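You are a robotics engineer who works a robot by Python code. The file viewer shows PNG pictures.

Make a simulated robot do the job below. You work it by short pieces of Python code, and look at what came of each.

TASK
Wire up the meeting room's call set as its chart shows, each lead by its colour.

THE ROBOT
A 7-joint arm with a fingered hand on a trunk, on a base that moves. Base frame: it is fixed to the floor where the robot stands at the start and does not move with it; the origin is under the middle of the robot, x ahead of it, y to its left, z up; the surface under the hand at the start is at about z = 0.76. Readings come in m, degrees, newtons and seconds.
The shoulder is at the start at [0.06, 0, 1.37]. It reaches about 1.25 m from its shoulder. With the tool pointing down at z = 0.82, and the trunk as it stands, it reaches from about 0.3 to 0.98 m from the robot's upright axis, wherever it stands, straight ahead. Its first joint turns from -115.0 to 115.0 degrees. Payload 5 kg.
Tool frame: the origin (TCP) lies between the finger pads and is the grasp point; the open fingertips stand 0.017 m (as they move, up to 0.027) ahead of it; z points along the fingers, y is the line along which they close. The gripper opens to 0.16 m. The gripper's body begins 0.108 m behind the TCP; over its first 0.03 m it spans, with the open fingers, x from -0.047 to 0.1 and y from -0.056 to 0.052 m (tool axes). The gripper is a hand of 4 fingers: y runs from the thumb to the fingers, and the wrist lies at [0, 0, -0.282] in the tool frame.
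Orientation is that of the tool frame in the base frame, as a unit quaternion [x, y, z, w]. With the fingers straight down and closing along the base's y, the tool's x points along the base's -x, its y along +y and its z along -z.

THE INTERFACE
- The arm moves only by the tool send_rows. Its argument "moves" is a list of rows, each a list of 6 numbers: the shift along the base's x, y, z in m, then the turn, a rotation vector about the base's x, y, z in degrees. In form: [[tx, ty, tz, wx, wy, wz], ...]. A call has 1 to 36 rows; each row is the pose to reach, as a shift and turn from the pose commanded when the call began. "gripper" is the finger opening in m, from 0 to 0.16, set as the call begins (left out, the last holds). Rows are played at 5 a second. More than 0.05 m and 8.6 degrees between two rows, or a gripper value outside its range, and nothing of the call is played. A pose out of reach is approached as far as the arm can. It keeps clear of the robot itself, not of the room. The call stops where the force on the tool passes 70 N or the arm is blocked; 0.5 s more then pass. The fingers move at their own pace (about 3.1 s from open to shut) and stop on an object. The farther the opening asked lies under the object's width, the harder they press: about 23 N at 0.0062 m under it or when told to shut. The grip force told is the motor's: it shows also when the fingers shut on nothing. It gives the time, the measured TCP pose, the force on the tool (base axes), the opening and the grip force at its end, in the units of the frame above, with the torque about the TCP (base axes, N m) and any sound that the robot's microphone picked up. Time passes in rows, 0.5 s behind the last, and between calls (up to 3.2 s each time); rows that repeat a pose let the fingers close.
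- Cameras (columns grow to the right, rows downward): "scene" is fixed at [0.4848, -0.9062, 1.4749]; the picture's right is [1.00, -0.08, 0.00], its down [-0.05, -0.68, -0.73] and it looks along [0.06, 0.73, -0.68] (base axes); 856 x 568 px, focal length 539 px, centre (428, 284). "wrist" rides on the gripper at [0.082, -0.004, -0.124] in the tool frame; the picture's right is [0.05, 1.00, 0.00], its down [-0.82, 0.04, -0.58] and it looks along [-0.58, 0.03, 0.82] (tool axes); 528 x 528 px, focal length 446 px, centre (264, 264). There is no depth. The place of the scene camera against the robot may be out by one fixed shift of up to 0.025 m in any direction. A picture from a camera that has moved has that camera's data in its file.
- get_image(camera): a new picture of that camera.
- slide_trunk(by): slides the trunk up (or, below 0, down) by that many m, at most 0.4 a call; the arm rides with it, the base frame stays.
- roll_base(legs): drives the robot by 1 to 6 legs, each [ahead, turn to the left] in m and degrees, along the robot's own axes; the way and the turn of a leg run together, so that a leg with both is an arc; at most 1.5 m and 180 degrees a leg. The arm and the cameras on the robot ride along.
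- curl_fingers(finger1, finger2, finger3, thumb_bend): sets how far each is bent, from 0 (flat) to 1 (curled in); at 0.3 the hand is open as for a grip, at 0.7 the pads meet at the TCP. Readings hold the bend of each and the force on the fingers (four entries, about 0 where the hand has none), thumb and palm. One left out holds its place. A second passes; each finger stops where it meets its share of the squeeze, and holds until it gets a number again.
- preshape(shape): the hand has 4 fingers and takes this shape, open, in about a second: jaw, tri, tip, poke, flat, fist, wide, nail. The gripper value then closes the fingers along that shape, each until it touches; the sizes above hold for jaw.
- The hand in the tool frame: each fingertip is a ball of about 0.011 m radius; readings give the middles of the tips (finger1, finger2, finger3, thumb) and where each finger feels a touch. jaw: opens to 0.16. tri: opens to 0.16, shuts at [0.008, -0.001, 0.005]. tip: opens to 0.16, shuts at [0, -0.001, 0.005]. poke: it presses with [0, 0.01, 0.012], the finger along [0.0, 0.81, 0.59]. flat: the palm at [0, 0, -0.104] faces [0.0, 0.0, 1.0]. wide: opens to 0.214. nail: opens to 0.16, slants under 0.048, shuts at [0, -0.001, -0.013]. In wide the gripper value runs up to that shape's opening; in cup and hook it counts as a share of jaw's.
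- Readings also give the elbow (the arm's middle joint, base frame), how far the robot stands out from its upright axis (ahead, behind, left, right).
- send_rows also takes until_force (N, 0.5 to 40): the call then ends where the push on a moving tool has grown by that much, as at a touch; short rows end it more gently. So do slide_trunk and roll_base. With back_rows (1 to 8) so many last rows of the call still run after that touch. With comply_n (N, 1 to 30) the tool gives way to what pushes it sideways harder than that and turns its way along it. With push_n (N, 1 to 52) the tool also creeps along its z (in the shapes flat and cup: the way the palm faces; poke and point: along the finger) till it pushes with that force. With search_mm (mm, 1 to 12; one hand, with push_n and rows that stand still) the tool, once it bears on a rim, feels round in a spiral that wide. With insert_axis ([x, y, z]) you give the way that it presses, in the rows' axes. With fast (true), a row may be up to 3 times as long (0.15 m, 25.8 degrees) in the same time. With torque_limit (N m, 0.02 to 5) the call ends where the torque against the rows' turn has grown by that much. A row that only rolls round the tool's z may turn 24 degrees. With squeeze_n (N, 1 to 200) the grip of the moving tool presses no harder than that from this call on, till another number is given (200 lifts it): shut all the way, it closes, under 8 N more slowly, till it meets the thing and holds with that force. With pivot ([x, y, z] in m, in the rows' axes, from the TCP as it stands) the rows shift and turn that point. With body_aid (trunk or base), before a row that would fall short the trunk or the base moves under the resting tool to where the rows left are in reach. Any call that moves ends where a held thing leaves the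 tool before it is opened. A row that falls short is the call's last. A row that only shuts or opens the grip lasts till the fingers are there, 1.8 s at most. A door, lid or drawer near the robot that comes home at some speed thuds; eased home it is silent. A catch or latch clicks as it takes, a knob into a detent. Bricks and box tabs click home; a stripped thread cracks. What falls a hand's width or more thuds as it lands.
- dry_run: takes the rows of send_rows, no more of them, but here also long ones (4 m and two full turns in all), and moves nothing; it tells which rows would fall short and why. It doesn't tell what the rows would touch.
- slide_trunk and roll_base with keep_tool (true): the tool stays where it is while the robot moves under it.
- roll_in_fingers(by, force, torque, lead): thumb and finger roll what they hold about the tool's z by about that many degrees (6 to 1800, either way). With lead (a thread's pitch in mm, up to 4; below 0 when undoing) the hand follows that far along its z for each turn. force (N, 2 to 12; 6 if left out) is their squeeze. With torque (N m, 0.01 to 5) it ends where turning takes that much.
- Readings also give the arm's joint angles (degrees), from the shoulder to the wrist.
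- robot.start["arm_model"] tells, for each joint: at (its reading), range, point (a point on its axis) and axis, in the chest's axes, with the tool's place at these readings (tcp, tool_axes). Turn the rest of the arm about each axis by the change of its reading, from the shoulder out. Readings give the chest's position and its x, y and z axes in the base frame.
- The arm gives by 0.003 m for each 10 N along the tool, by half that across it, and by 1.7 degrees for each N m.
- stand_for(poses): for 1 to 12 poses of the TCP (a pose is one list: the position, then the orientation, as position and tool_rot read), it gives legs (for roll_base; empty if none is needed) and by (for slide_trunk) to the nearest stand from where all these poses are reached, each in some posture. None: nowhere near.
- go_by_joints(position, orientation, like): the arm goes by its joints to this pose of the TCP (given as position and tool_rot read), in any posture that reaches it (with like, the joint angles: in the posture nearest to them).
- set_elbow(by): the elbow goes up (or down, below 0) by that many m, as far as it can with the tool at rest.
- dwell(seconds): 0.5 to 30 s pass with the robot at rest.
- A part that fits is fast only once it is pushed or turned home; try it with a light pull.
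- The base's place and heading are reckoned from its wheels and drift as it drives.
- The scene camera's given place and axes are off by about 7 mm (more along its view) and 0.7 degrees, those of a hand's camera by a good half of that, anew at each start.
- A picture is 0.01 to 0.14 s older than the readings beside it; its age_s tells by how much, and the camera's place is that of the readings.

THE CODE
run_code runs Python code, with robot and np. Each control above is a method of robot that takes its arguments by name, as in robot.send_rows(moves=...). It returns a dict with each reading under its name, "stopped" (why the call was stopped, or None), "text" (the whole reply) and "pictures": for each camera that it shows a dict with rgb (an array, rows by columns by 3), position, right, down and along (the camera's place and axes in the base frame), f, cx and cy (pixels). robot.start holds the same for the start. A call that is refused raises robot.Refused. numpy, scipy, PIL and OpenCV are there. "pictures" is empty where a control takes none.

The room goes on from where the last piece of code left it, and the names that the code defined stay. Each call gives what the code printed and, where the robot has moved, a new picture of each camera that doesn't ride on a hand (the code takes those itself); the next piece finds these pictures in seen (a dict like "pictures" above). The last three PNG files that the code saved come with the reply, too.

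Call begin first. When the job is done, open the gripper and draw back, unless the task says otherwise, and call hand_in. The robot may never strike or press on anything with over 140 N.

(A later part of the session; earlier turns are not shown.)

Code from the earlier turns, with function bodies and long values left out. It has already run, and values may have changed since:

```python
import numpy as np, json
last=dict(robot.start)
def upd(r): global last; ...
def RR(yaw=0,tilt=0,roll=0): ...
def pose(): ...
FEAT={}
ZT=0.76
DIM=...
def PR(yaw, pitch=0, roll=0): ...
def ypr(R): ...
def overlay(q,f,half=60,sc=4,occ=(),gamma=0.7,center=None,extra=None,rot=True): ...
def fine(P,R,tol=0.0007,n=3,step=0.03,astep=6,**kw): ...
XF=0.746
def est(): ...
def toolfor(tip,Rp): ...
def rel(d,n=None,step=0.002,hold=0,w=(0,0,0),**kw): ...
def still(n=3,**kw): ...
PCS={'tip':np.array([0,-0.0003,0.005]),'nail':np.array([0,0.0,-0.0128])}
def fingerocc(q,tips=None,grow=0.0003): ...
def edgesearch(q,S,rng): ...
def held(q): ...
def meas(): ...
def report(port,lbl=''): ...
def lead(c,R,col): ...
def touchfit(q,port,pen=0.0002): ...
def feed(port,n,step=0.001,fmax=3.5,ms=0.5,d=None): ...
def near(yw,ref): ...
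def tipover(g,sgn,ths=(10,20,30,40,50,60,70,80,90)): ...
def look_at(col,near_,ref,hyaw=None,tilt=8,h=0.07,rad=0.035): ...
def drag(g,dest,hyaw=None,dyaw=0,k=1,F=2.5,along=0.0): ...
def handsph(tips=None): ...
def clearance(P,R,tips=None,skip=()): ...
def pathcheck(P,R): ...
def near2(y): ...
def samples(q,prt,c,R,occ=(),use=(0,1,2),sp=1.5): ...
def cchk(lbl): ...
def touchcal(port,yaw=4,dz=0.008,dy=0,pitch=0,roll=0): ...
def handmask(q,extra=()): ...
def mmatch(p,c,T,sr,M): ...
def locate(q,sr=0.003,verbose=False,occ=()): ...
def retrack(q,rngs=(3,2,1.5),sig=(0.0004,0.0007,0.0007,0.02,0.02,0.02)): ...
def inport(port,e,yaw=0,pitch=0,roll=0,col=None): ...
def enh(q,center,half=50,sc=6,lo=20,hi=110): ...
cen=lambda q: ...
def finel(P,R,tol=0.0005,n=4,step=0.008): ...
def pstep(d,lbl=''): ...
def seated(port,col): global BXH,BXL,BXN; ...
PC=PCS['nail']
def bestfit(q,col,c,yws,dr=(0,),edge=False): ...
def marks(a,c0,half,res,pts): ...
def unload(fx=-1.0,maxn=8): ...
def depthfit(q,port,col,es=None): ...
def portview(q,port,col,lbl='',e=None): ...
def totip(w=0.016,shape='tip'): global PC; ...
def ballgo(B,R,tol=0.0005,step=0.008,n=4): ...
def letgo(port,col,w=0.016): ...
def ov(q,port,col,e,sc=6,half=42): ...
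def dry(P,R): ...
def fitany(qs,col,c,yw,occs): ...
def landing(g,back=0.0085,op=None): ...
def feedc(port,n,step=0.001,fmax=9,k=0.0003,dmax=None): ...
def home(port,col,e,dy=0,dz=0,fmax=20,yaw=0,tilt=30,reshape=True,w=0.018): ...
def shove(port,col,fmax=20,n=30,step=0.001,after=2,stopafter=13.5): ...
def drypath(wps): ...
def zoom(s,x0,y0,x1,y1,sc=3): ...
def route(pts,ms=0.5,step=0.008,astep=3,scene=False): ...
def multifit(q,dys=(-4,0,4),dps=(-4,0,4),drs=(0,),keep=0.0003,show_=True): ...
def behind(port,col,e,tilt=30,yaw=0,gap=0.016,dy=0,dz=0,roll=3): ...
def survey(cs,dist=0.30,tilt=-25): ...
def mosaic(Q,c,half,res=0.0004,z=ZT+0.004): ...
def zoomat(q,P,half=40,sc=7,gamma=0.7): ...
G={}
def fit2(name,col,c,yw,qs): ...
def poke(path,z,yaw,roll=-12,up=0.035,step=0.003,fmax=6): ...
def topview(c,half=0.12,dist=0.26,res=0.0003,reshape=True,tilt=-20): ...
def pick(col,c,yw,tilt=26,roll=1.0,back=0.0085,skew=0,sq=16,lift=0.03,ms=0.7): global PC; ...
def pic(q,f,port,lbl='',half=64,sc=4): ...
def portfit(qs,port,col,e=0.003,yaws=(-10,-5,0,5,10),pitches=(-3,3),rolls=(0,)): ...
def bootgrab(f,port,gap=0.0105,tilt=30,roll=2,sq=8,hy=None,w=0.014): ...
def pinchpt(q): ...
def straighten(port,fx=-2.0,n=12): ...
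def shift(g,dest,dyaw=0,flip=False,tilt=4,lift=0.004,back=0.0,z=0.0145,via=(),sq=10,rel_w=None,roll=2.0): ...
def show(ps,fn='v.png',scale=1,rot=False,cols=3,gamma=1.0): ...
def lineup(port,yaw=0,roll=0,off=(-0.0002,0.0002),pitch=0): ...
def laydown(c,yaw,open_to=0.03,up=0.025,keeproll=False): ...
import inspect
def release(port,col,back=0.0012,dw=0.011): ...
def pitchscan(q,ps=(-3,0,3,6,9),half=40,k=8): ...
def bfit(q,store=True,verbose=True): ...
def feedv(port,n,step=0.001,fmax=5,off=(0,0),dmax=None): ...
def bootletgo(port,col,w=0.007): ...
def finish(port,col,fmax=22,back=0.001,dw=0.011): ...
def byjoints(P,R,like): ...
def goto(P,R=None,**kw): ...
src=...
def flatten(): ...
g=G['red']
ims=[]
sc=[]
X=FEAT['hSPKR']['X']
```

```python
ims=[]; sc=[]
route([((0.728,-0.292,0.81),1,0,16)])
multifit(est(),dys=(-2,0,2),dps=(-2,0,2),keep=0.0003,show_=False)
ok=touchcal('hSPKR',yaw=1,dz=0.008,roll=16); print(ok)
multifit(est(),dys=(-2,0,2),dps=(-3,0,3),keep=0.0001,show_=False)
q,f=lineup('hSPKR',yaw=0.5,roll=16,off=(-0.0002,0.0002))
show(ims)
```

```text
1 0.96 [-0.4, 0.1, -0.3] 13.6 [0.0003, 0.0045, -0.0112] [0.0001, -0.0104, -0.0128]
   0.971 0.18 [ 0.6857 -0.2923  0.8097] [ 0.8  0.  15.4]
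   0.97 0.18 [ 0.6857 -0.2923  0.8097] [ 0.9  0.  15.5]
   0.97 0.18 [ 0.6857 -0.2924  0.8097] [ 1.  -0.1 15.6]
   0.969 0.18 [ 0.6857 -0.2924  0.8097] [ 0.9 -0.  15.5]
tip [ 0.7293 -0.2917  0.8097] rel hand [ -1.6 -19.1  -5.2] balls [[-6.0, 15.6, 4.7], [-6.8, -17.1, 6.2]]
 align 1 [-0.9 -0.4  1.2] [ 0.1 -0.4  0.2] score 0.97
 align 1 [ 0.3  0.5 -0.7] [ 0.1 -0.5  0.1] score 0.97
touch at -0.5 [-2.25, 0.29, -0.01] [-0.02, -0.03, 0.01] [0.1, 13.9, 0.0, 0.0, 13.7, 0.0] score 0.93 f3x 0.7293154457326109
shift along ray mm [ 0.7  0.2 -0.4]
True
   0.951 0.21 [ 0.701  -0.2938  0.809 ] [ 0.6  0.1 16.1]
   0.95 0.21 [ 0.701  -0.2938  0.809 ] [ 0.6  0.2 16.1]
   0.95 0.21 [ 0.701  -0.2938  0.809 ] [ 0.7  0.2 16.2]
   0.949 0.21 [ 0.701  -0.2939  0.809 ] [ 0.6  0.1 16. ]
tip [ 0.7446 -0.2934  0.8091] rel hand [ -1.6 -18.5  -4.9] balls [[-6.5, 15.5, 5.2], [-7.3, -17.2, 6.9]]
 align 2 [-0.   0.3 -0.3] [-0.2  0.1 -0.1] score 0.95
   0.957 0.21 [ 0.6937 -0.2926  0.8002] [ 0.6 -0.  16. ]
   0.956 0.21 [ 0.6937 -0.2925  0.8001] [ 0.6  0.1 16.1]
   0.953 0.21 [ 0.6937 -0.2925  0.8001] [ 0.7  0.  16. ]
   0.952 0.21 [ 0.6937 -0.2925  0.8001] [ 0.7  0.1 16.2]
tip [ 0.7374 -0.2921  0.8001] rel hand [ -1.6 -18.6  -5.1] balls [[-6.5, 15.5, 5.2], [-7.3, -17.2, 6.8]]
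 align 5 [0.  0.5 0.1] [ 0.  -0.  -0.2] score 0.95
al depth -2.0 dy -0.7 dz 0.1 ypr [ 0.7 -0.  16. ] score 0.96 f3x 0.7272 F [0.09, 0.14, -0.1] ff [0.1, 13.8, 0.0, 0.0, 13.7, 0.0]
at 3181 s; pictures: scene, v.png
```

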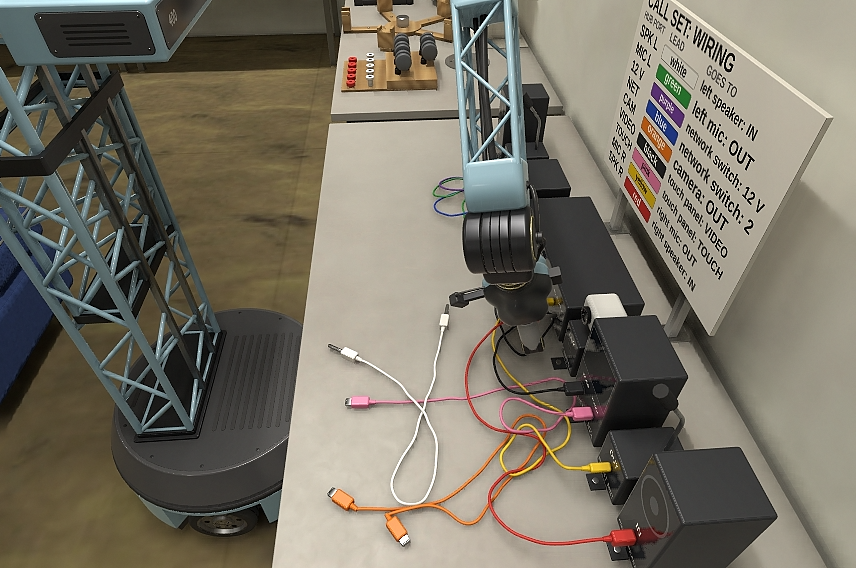

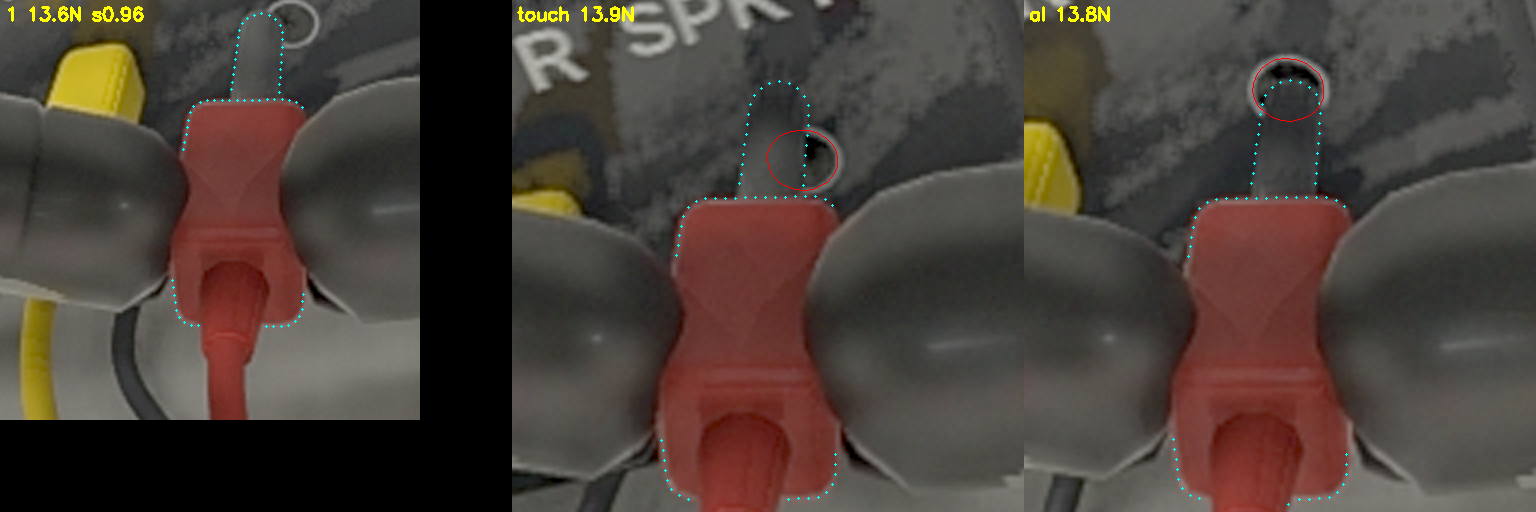

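```python
ims=[]
q,f=feedv('hSPKR',5,fmax=3.5,off=(-0.0002,0.0002))
if -last['mean force'][0]<3.5:
    q,f=feedv('hSPKR',11,step=0.0016,fmax=6,off=(-0.0002,0.0002),dmax=0.0175)
show(ims)
```

```text
depth -1.5 dy -0.6 dz -0.1 [0.29, 0.08, -0.1] [13.6, 0.0, 0.1, 13.7] score 0.96  
depth -0.3 dy -0.6 dz 0.6 [0.08, -0.39, 0.12] [13.8, 0.1, 0.0, 13.7] score 0.96  
depth 1.3 dy -0.3 dz 0.3 [0.18, 0.26, -0.67] [13.6, 0.0, 0.0, 13.8] score 0.96  
depth 1.6 dy 0.7 dz 1.0 [0.0, -0.08, -0.48] [13.6, 0.1, 0.0, 13.8] score 0.95  
depth 2.5 dy -0.5 dz 0.3 [-0.27, -0.24, -0.34] [13.7, 0.0, 0.0, 13.6] score 0.95  
depth 3.9 dy -0.5 dz -0.4 [-0.3, 0.28, 0.29] [13.8, 0.0, 0.1, 13.4] score 0.91  
depth 5.9 dy -0.5 dz 0.3 [-0.07, 0.12, -0.03] [13.6, 0.0, 0.0, 13.4] score 0.93  
depth 8.0 dy -0.3 dz -0.2 [-0.1, 0.85, 0.18] [13.8, 0.0, 0.1, 13.3] score 0.92  
depth 9.5 dy -0.4 dz 0.9 [-0.38, 0.13, -0.65] [13.7, 0.0, 0.0, 13.4] score 0.85  
depth 10.6 dy -0.1 dz 0.7 [-2.29, -0.42, -0.01] [13.7, 0.0, 0.0, 13.9] score 0.89  
depth 11.5 dy 0.0 dz 0.8 [-3.67, -0.66, -0.14] [13.8, 0.1, 0.1, 14.3] score 0.87  
depth 13.1 dy -0.1 dz 0.7 [-3.07, 0.04, 0.02] [13.9, 0.0, 0.1, 14.1] score 0.85  
depth 14.3 dy 0.1 dz 0.8 [-2.62, -0.66, -0.18] [13.7, 0.1, 0.0, 14.4] score 0.86  
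depth 16.0 dy 0.1 dz -0.2 [-3.25, 0.04, 0.28] [13.7, 0.0, 0.0, 13.8] score 0.91  
depth 17.2 dy 0.1 dz -0.1 [-3.45, -0.13, -0.17] [13.7, 0.1, 0.1, 13.9] score 0.90  
depth 18.3 dy -0.2 dz -0.1 [-5.87, 0.22, 0.57] [14.2, 0.0, 0.0, 13.7] score 0.86
at 3195 s; pictures: scene, v.png
```

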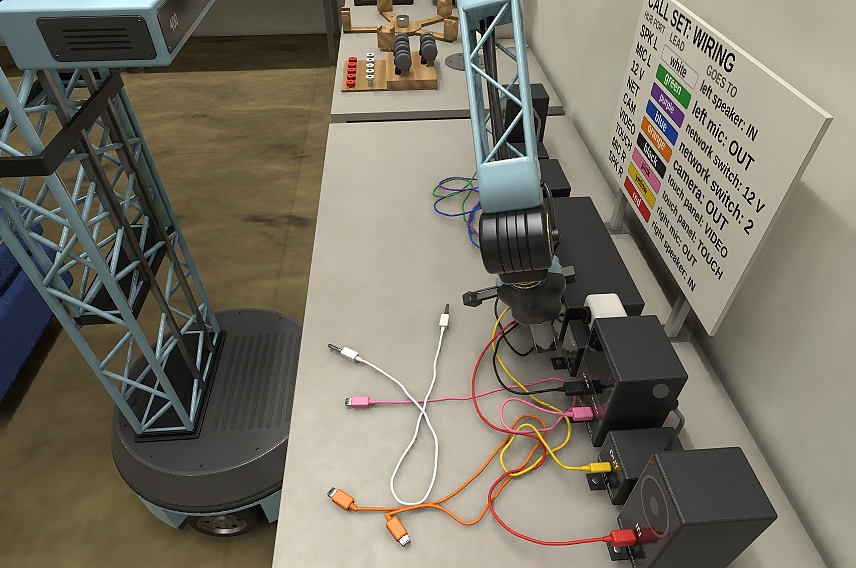

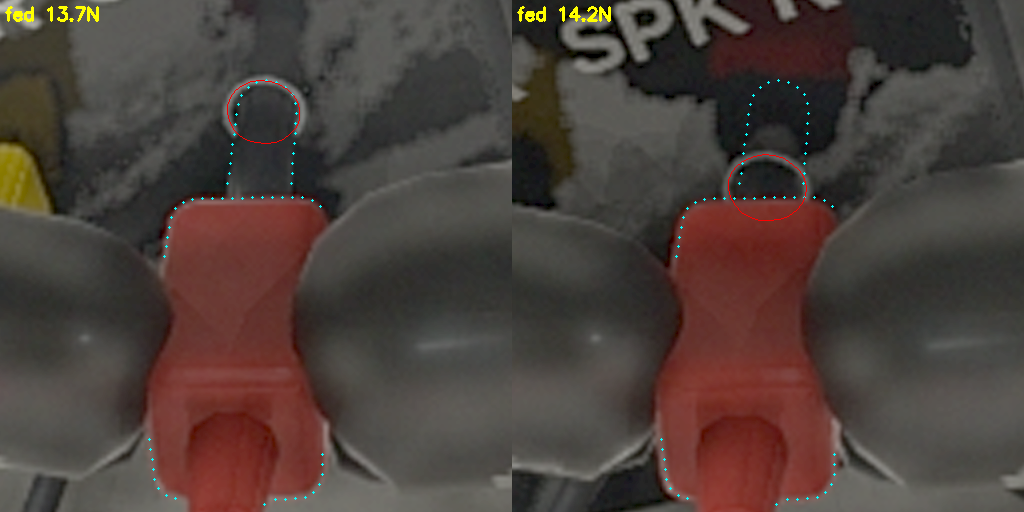

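```python
ims=[]
def release(port,col,back=0.0012,dw=0.011,roll=0):
    rel([-back,0,0],n=1,hold=2); s=np.tan(np.radians(roll))
    still(6,gripper=DIM[col][0]+dw,squeeze_n=200); print('opened',last['mean force'],last['finger forces'])
    rel([-0.004,-0.014*s,0.014],step=0.003); rel([-0.012,-0.01*s,0.018],step=0.006,hold=3)
    q=locate(est()); return portview(q,port,col,'released')
e,s=release('hSPKR','red',back=0.001,dw=0.006,roll=16)
R=RR(0,18,2); goto(np.array([0.68,-0.292,0.845])-R@PC,R,step=0.01,hold=3)
f=portfit([locate(est())],'hSPKR','red',e=0.018,yaws=(-3,0,3),pitches=(-2,2),rolls=(0,16))
show(ims)
```

```text
opened [-1.25, 0.18, 0.5] [0.1, 0.3, 0.0, 0.0, 0.0, 0.0]
released depth 17.5 score 0.55
portfit depth 16.7 ypr [ 1.  -0.6 17.2] boot end [-50.5  -0.9   1.1] score 0.95
at 3203 s; pictures: scene, v.png
```

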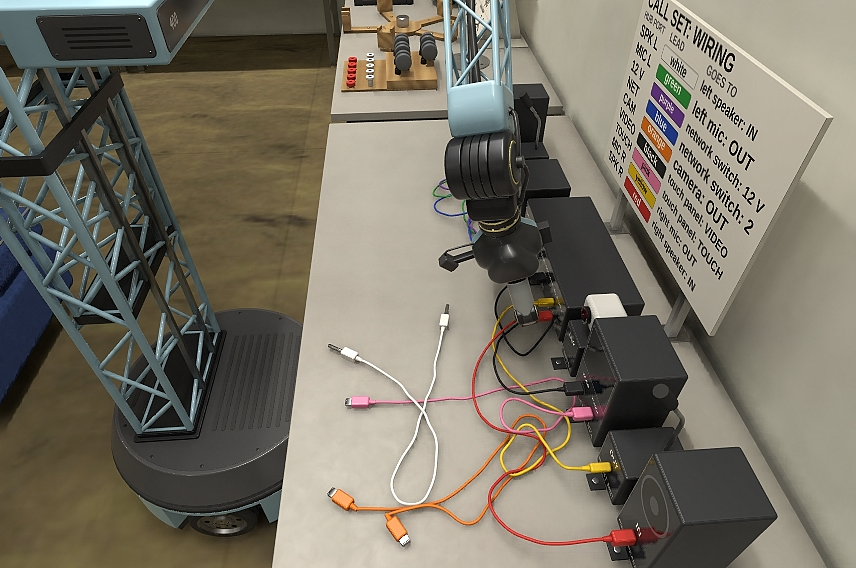

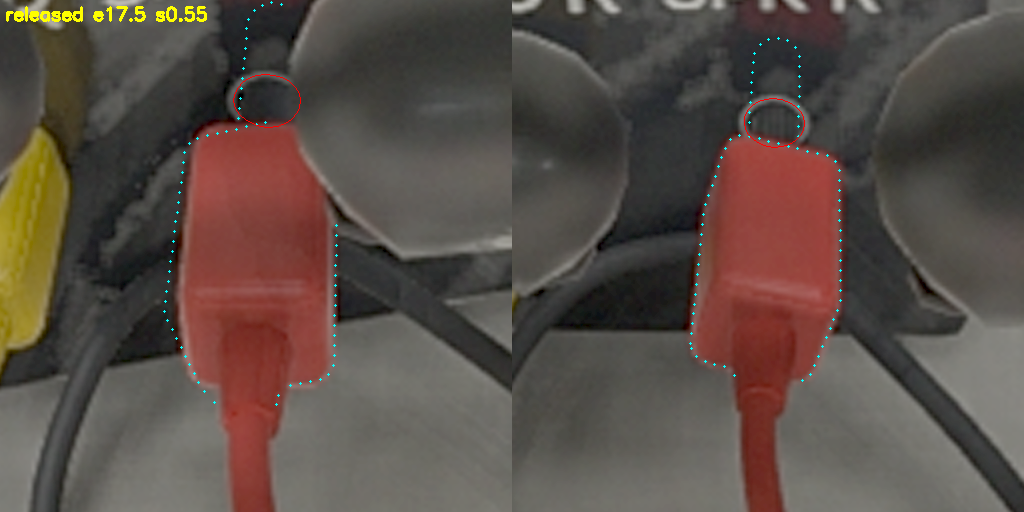

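```python
ims=[]
def home(port,col,e,dy=0,dz=0,fmax=20,yaw=0,tilt=30,reshape=True,w=0.018,wout=0.016,roll=3,n=30):
    if reshape:
        p,_=pose(); goto(np.array([min(p[0],0.675),p[1],max(p[2],0.845)]),step=0.012); totip(w)
    q=behind(port,col,e,gap=0.0165,dy=dy,dz=dz,yaw=yaw,tilt=tilt,roll=roll); portview(q,port,col,'behind')
    still(8,gripper=0.003,squeeze_n=6); print('closed',last['mean force'],last['finger forces'])
    ok,q=shove(port,col,fmax=fmax,after=99,stopafter=13.5,n=n); portview(q,port,col,'pushed')
    if ok: letgo(port,col,w=wout); seated(port,col)
    return ok
ok=home('hSPKR','red',0.0167,dy=-0.0007,fmax=22,w=0.012,wout=0.009,roll=5,n=36)
print(ok); show(ims,cols=3,scale=0.8)
```

```text
above depth 19.0 score 0.65
balls [[0.6892, -0.2765, 0.8003], [0.6886, -0.3114, 0.8002]] [-0.23, 0.26, 0.42]
behind depth 18.5 score 0.48
closed [-1.11, 0.35, 0.56] [0.0, 0.3, 0.0, 0.0, 0.2, 0.0]
ball x 0.6902 dy -0.5 dz -0.1 [-1.36, 0.37, 0.62] [0.3, 0.1, 0.1, 0.3]  
ball x 0.6907 dy -0.8 dz -0.0 [-4.25, 0.76, 0.41] [0.8, 0.0, 0.1, 0.6]  
ball x 0.6908 dy -0.8 dz -0.0 [-3.94, 0.81, 0.78] [0.7, 0.0, 0.1, 0.6]  
ball x 0.6909 dy -1.0 dz 0.2 [-6.59, 0.2, 0.63] [0.8, 0.0, 0.0, 0.8]  
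ball x 0.6917 dy -0.5 dz -0.6 [-7.04, 0.96, 1.58] [1.3, 0.0, 0.0, 0.7]  
ball x 0.6922 dy -0.2 dz -0.2 [-9.15, 0.83, 0.84] [1.4, 0.1, 0.0, 1.0]  
ball x 0.6930 dy -0.2 dz -0.0 [-11.28, 0.73, 0.73] [1.6, 0.0, 0.0, 1.4]  
ball x 0.6933 dy -0.2 dz 0.1 [-11.34, 0.88, 0.8] [1.7, 0.1, 0.0, 1.5]  
ball x 0.6940 dy -0.4 dz 0.3 [-13.24, 0.94, 0.5] [2.0, 0.0, 0.0, 1.7]  
ball x 0.6941 dy -0.4 dz 0.3 [-13.07, 0.88, 0.35] [1.9, 0.0, 0.0, 1.8]  
ball x 0.6979 dy -0.1 dz 0.4 [-8.86, 0.19, 0.4] [1.3, 0.0, 0.1, 1.1]  
ball x 0.6980 dy -0.1 dz 0.4 [-8.68, 0.68, 0.29] [1.5, 0.0, 0.0, 1.4]  
ball x 0.6992 dy -0.0 dz 0.4 [-9.28, 0.53, 0.07] [1.4, 0.0, 0.0, 1.4]  
ball x 0.7000 dy -0.6 dz 0.5 [-10.09, 1.32, 0.93] [1.8, 0.0, 0.0, 1.2]  
ball x 0.7002 dy -0.4 dz -0.0 [-11.24, 1.07, 1.32] [2.0, 0.0, 0.1, 1.4]  
ball x 0.7010 dy -0.8 dz 0.3 [-12.81, 1.89, 0.92] [2.5, 0.0, 0.0, 1.3]  
ball x 0.7014 dy -1.0 dz -0.1 [-13.49, 2.67, 1.99] [3.2, 0.0, 0.0, 1.3]  
ball x 0.7035 dy -0.5 dz 0.1 [-11.52, 0.73, 1.07] [2.0, 0.1, 0.1, 1.4] snap 
ball x 0.7036 dy -1.1 dz 0.0 [-11.01, 0.98, 0.67] [1.9, 0.0, 0.1, 1.5]  
ball x 0.7039 dy -0.8 dz -0.0 [-13.66, 0.71, 0.66] [2.4, 0.1, 0.1, 1.8]  
pushed depth 30.0 score 0.52
unloaded [-1.1, 0.65, 1.67] [0.0, 0.4, 0.0, 0.1, 0.4, 0.0]
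seat depth 30.0 score 0.72
True
at 3245 s; pictures: scene, v.png
```

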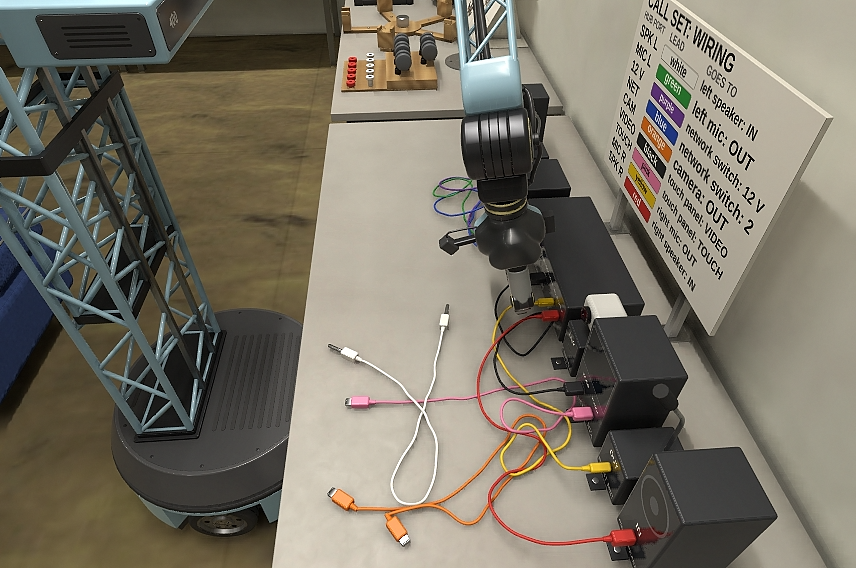

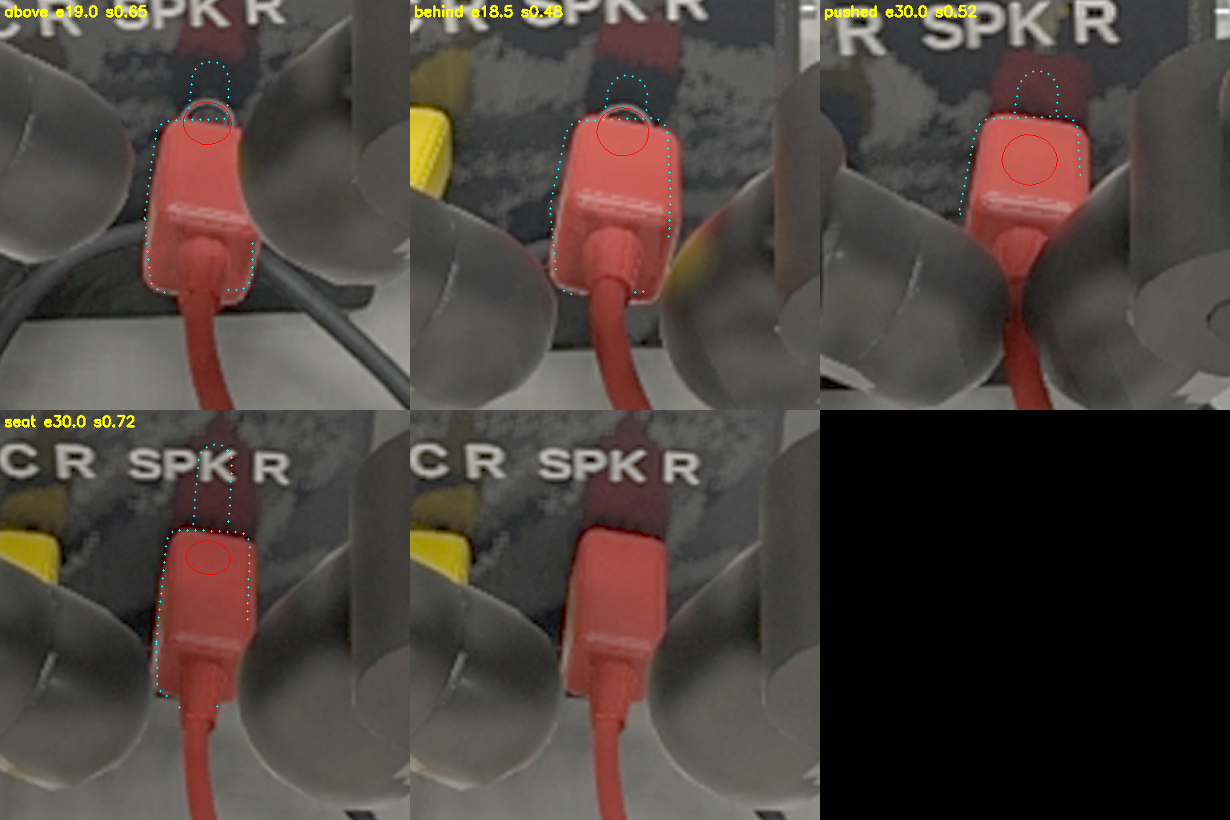

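```python
ims=[]
q,img=topview((0.55,-0.31),half=0.12,dist=0.28)
Q=[q]+survey([(0.43,-0.38),(0.47,-0.54)],dist=0.28)
M=mosaic(Q,(0.49,-0.42),0.22,res=0.0004)
G['wht1']=fitany([Q[1]],'wht',(0.393,-0.33),128,[[]])
G['wht2']=fitany([Q[0]],'wht',(0.557,-0.264),80,[[]])
show([M]); show([overlay(Q[1],G['wht1'],60,4,[]),overlay(Q[0],G['wht2'],60,4,[])],fn='s.png')
g=G['wht1']; yw=ypr(g['R'])[0]; pc=PCS['nail']
R=RR(yw+2,18,2); P=np.r_[g['c'][:2],ZT+0.0133]+PR(yw)@[-0.008,0,0]-R@pc
drypath([(np.array([0.42,P[1],0.87]),RR(65,10,0)),(P+[0,0,0.05],R),(P,R),(np.array([0.55,-0.25,0.84]),RR(70,18,2)),(np.array([0.70,-0.036,0.81]),RR(2,18,-12))])
print(last['joint angles'])
```

```text
wht flat [ 0.3917 -0.3242  0.7671] [142.5   0.   -0. ] scores [0.46]
wht flat [ 0.5556 -0.264   0.7673] [76.5 -0.   0.1] scores [0.79]
every row is in reach
fingertips at the last pose, as now bent (base frame): [[0.663, 0.081, 0.789], [0.692, 0.084, 0.797], [0.72, 0.087, 0.806], [0.699, -0.149, 0.851]]
[11.7, 87.8, -60.2, 84.1, -124.3, -62.2, 10.1]
at 3252 s; pictures: scene, v.png, s.png
```

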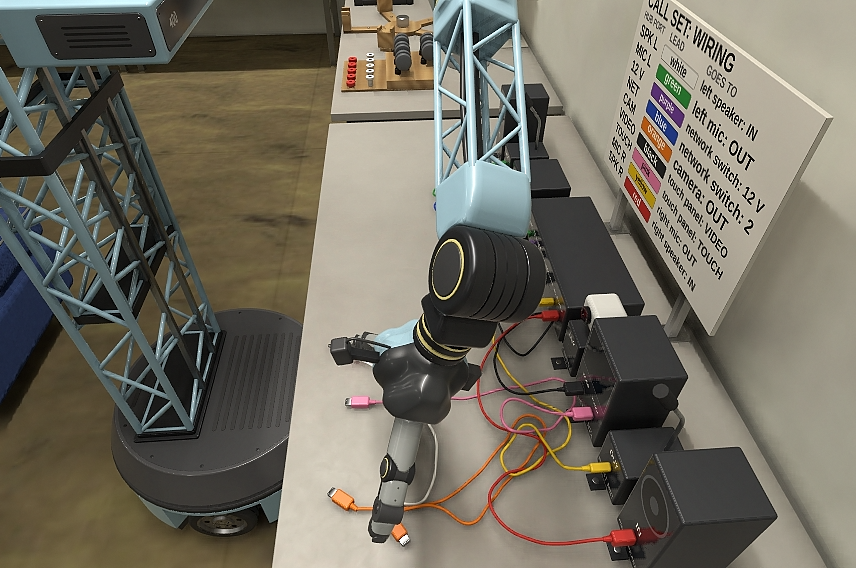

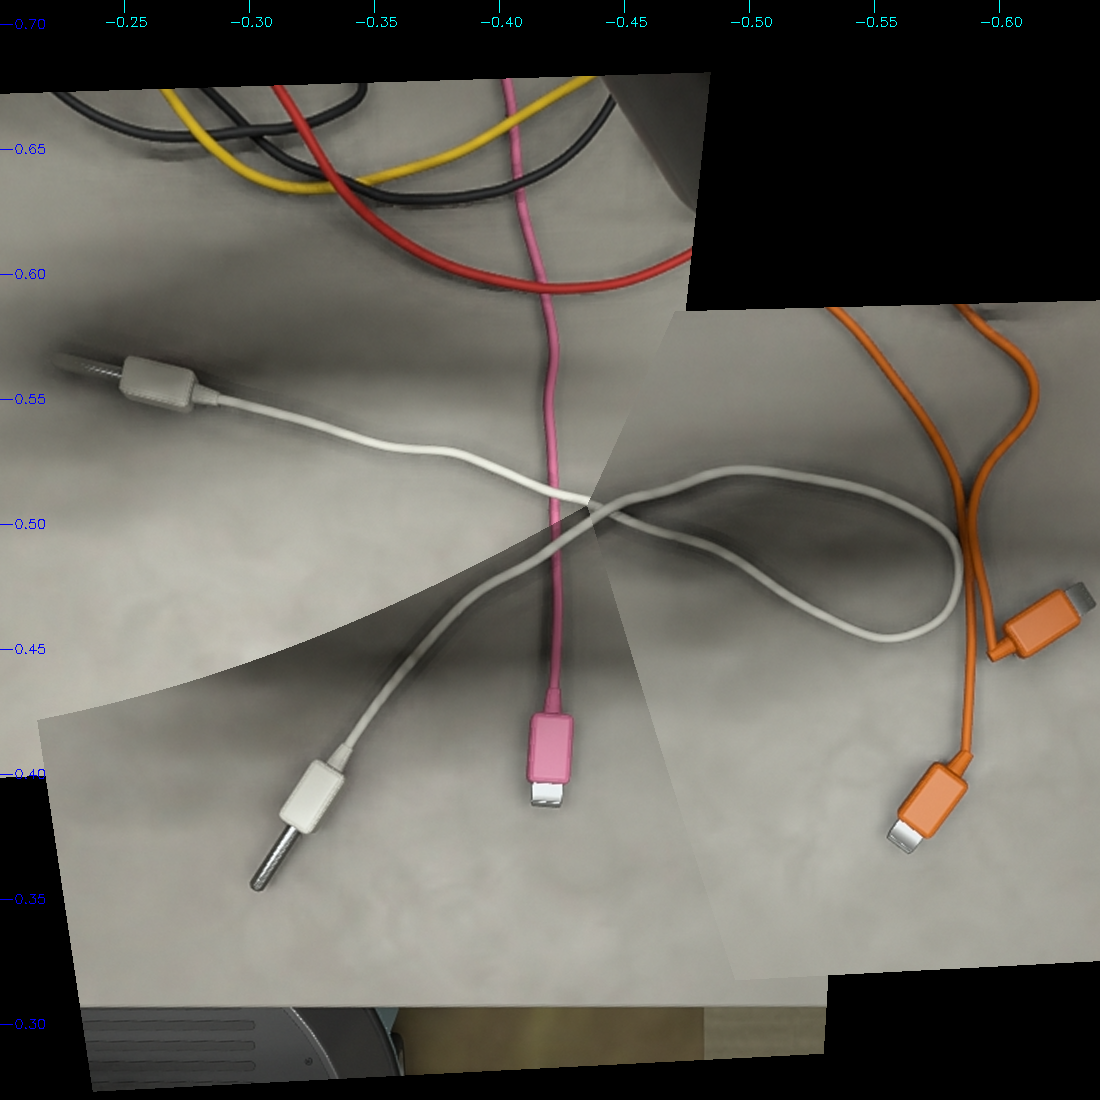

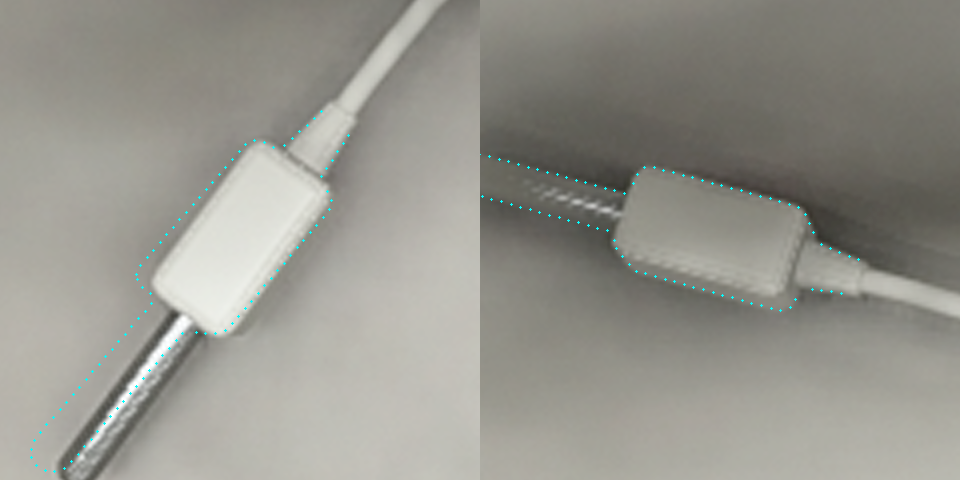

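```python
ims=[]; sc=[]
G['wht1']=fitany([Q[1]],'wht',(0.391,-0.325),147,[[]]); g=G['wht1']; ims.append(overlay(Q[1],g,60,4,[]))
goto(np.array([0.42,-0.35,0.88]),RR(65,10,0),step=0.03)
totip(DIM['wht'][0]+0.010,'nail')
yw=ypr(g['R'])[0]; R=RR(yw+2,18,2); Gp=np.r_[g['c'][:2],ZT+0.0133]+PR(yw)@[-0.009,0,0]
goto(Gp+[0,0,0.06]-R@PC,R,step=0.03)
q=fine(Gp+[0,0,0.022]-R@PC,R,step=0.02,n=1)
f=fitany([q],'wht',g['c'],yw,[fingerocc(q)]); ims.append(overlay(q,f,80,3,fingerocc(q)))
print(last['joint angles']); show(ims)
```

```text
wht flat [ 0.3913 -0.3259  0.7669] [146.9   0.   -0. ] scores [0.75]
wht flat [ 0.3926 -0.3256  0.767 ] [146.7   0.1   0.1] scores [0.82]
[18.2, 72.6, -26.0, 108.7, -129.4, -29.9, -139.6]
at 3266 s; pictures: scene, v.png
```

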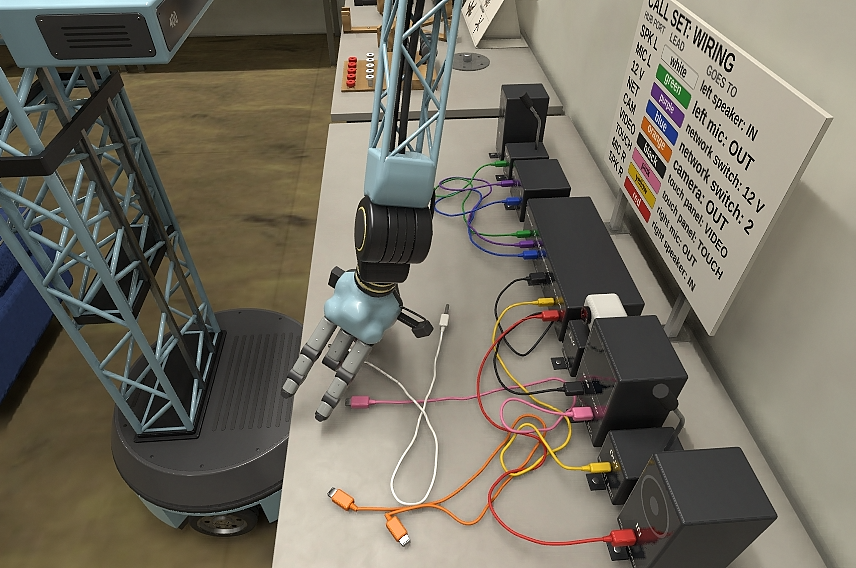

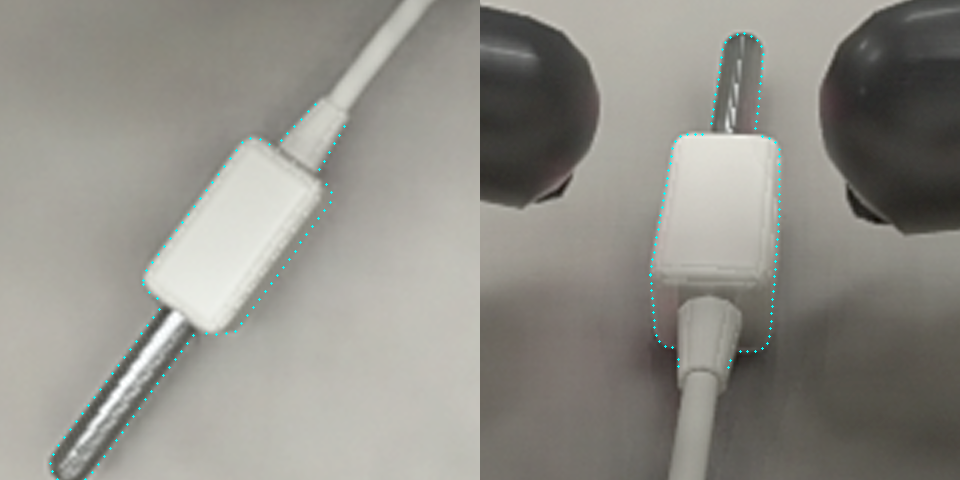

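```python
ims=[]
q,f=pick('wht',f['c'],ypr(f['R'])[0],tilt=20,skew=3,roll=2.5,back=0.009,sq=18,lift=0.025,ms=0.55,hmax=17)
flatten(); show(ims)
```

```text
wht flat [ 0.3914 -0.3253  0.7673] [146.6   0.2   0.1] scores [0.8]
heights [11.1 12.2 31.  13.7] [0.0, 0.0, 0.0, 0.0, 2.8, 0.1] [0.2, 1.0, 4.1]
wht [ 0.3933 -0.326   0.7676] [147.1   0.1  -0.1] rms 0.25 160
balls in plug [[-9.0, 23.1, 4.6], [-7.3, -24.6, 6.1]]
shut [4.7, 15.3, 0.0, 0.0, 15.3, 0.0] 0.0096
inhand tip [ 0.3558 -0.3001  0.7938] ypr [148.1   1.7   1.3] rel hand [ -1.6 -18.2  -1.9] balls in plug [[-8.0, 16.1, 5.1], [-8.2, -16.5, 7.1]] rms 0.2 99
bend [0.01, 0.73, 0.0, 0.58]
at 3278 s; pictures: scene, v.png
```

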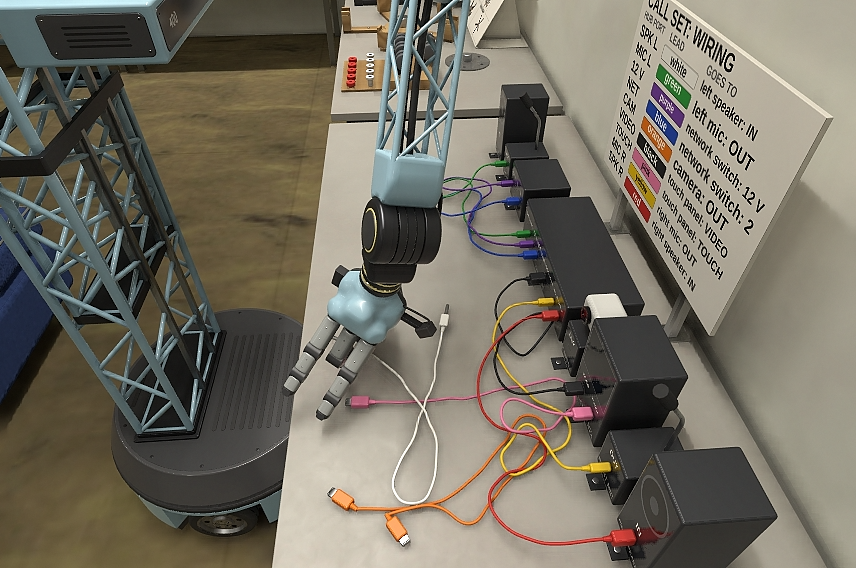

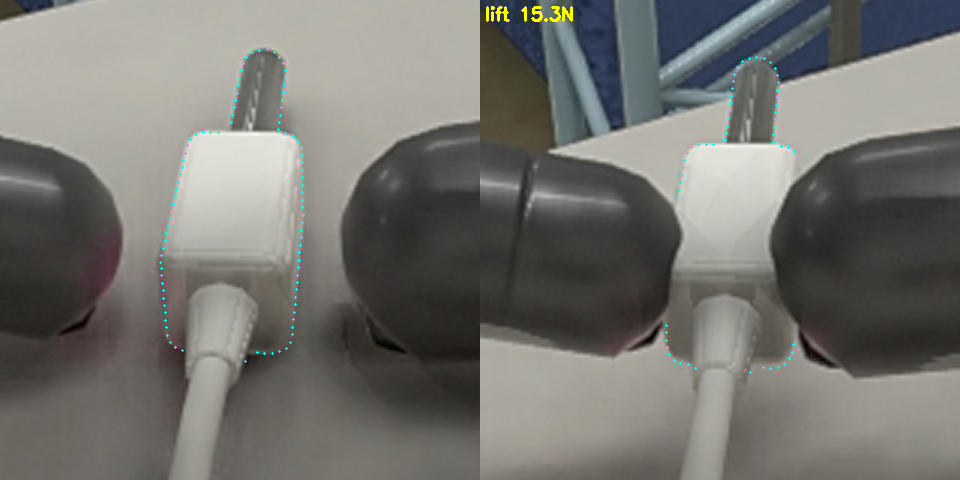

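```python
ims=[]; sc=[]
route([((0.46,-0.255,0.84),112),((0.575,-0.25,0.855),76),((0.65,-0.27,0.858),58),((0.66,-0.17,0.858),70),((0.66,-0.08,0.858),68),((0.675,-0.025,0.85),42)],scene=True,ms=0.35)
show(ims,cols=4); show([s['rgb'][200:540,310:620] for s in sc],fn='s.png',scale=2.0,cols=3)
```

```text
112 0.54 [0.0, -0.2, -0.1] 15.1 [-0.0008, 0.0071, -0.0127] [0.0001, -0.0084, -0.0144]
inhand tip [ 0.4593 -0.2551  0.838 ] ypr [112.   -1.5  -0.8] rel hand [ -1.3 -20.   -2.5] balls in plug [[-8.3, 16.3, 4.8], [-8.7, -16.4, 6.3]] rms 0.14 94
112 re 0.69 [0.0, -0.2, -0.1] 15.1 [-0.0008, 0.0071, -0.0127] [0.0001, -0.0084, -0.0144]
76 0.63 [0.0, -0.2, -1.0] 15.2 [-0.0001, 0.0058, -0.0128] [-0.0001, -0.0093, -0.0136]
inhand tip [ 0.5735 -0.2501  0.8546] ypr [76.3  0.2 -0.2] rel hand [ -1.3 -20.   -2.8] balls in plug [[-8.3, 16.3, 4.8], [-8.7, -16.4, 6.2]] rms 0.13 93
76 re 0.62 [0.0, -0.2, -1.0] 15.2 [-0.0001, 0.0058, -0.0128] [-0.0001, -0.0093, -0.0136]
58 0.56 [-0.2, -0.3, -0.1] 15.3 [-0.0003, 0.0049, -0.013] [0.0007, -0.0087, -0.014]
inhand tip [ 0.6505 -0.2702  0.8599] ypr [57.   0.5  0.3] rel hand [ -2.3 -19.4  -2.8] balls in plug [[-8.4, 15.6, 5.0], [-8.2, -17.1, 6.5]] rms 0.21 94
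58 re 0.64 [-0.2, -0.3, -0.1] 15.3 [-0.0003, 0.0049, -0.013] [0.0007, -0.0087, -0.014]
70 0.6 [-0.3, 0.2, 0.2] 15.1 [0.0002, 0.006, -0.0132] [0.0003, -0.0091, -0.0131]
inhand tip [ 0.6619 -0.1701  0.858 ] ypr [70.2 -0.5 -0.2] rel hand [ -1.9 -19.7  -2.7] balls in plug [[-8.4, 15.9, 4.9], [-8.5, -16.8, 6.4]] rms 0.19 92
70 re 0.6 [-0.3, 0.2, 0.2] 15.1 [0.0002, 0.006, -0.0132] [0.0003, -0.0091, -0.0131]
68 0.67 [-0.4, 0.3, 0.1] 15.2 [-0.0002, 0.0057, -0.0133] [0.0007, -0.0091, -0.0141]
inhand tip [ 0.6583 -0.0803  0.8568] ypr [68.1 -0.   0.7] rel hand [ -2.  -19.6  -1.9] balls in plug [[-8.4, 15.9, 4.7], [-8.4, -16.8, 6.7]] rms 0.2 92
68 re 0.68 [-0.4, 0.3, 0.1] 15.2 [-0.0002, 0.0057, -0.0133] [0.0007, -0.0091, -0.0141]
42 0.6 [-0.1, 0.5, -0.2] 15.1 [0.0, 0.0066, -0.0129] [-0.0002, -0.009, -0.0146]
inhand tip [ 0.6756 -0.0239  0.85  ] ypr [41.7  0.5 -0.4] rel hand [ -2.2 -19.5  -2.7] balls in plug [[-8.4, 15.5, 4.9], [-8.3, -17.2, 6.5]] rms 0.18 94
42 re 0.69 [-0.1, 0.5, -0.2] 15.1 [0.0, 0.0066, -0.0129] [-0.0002, -0.009, -0.0146]
at 3296 s; pictures: scene, v.png, s.png
```

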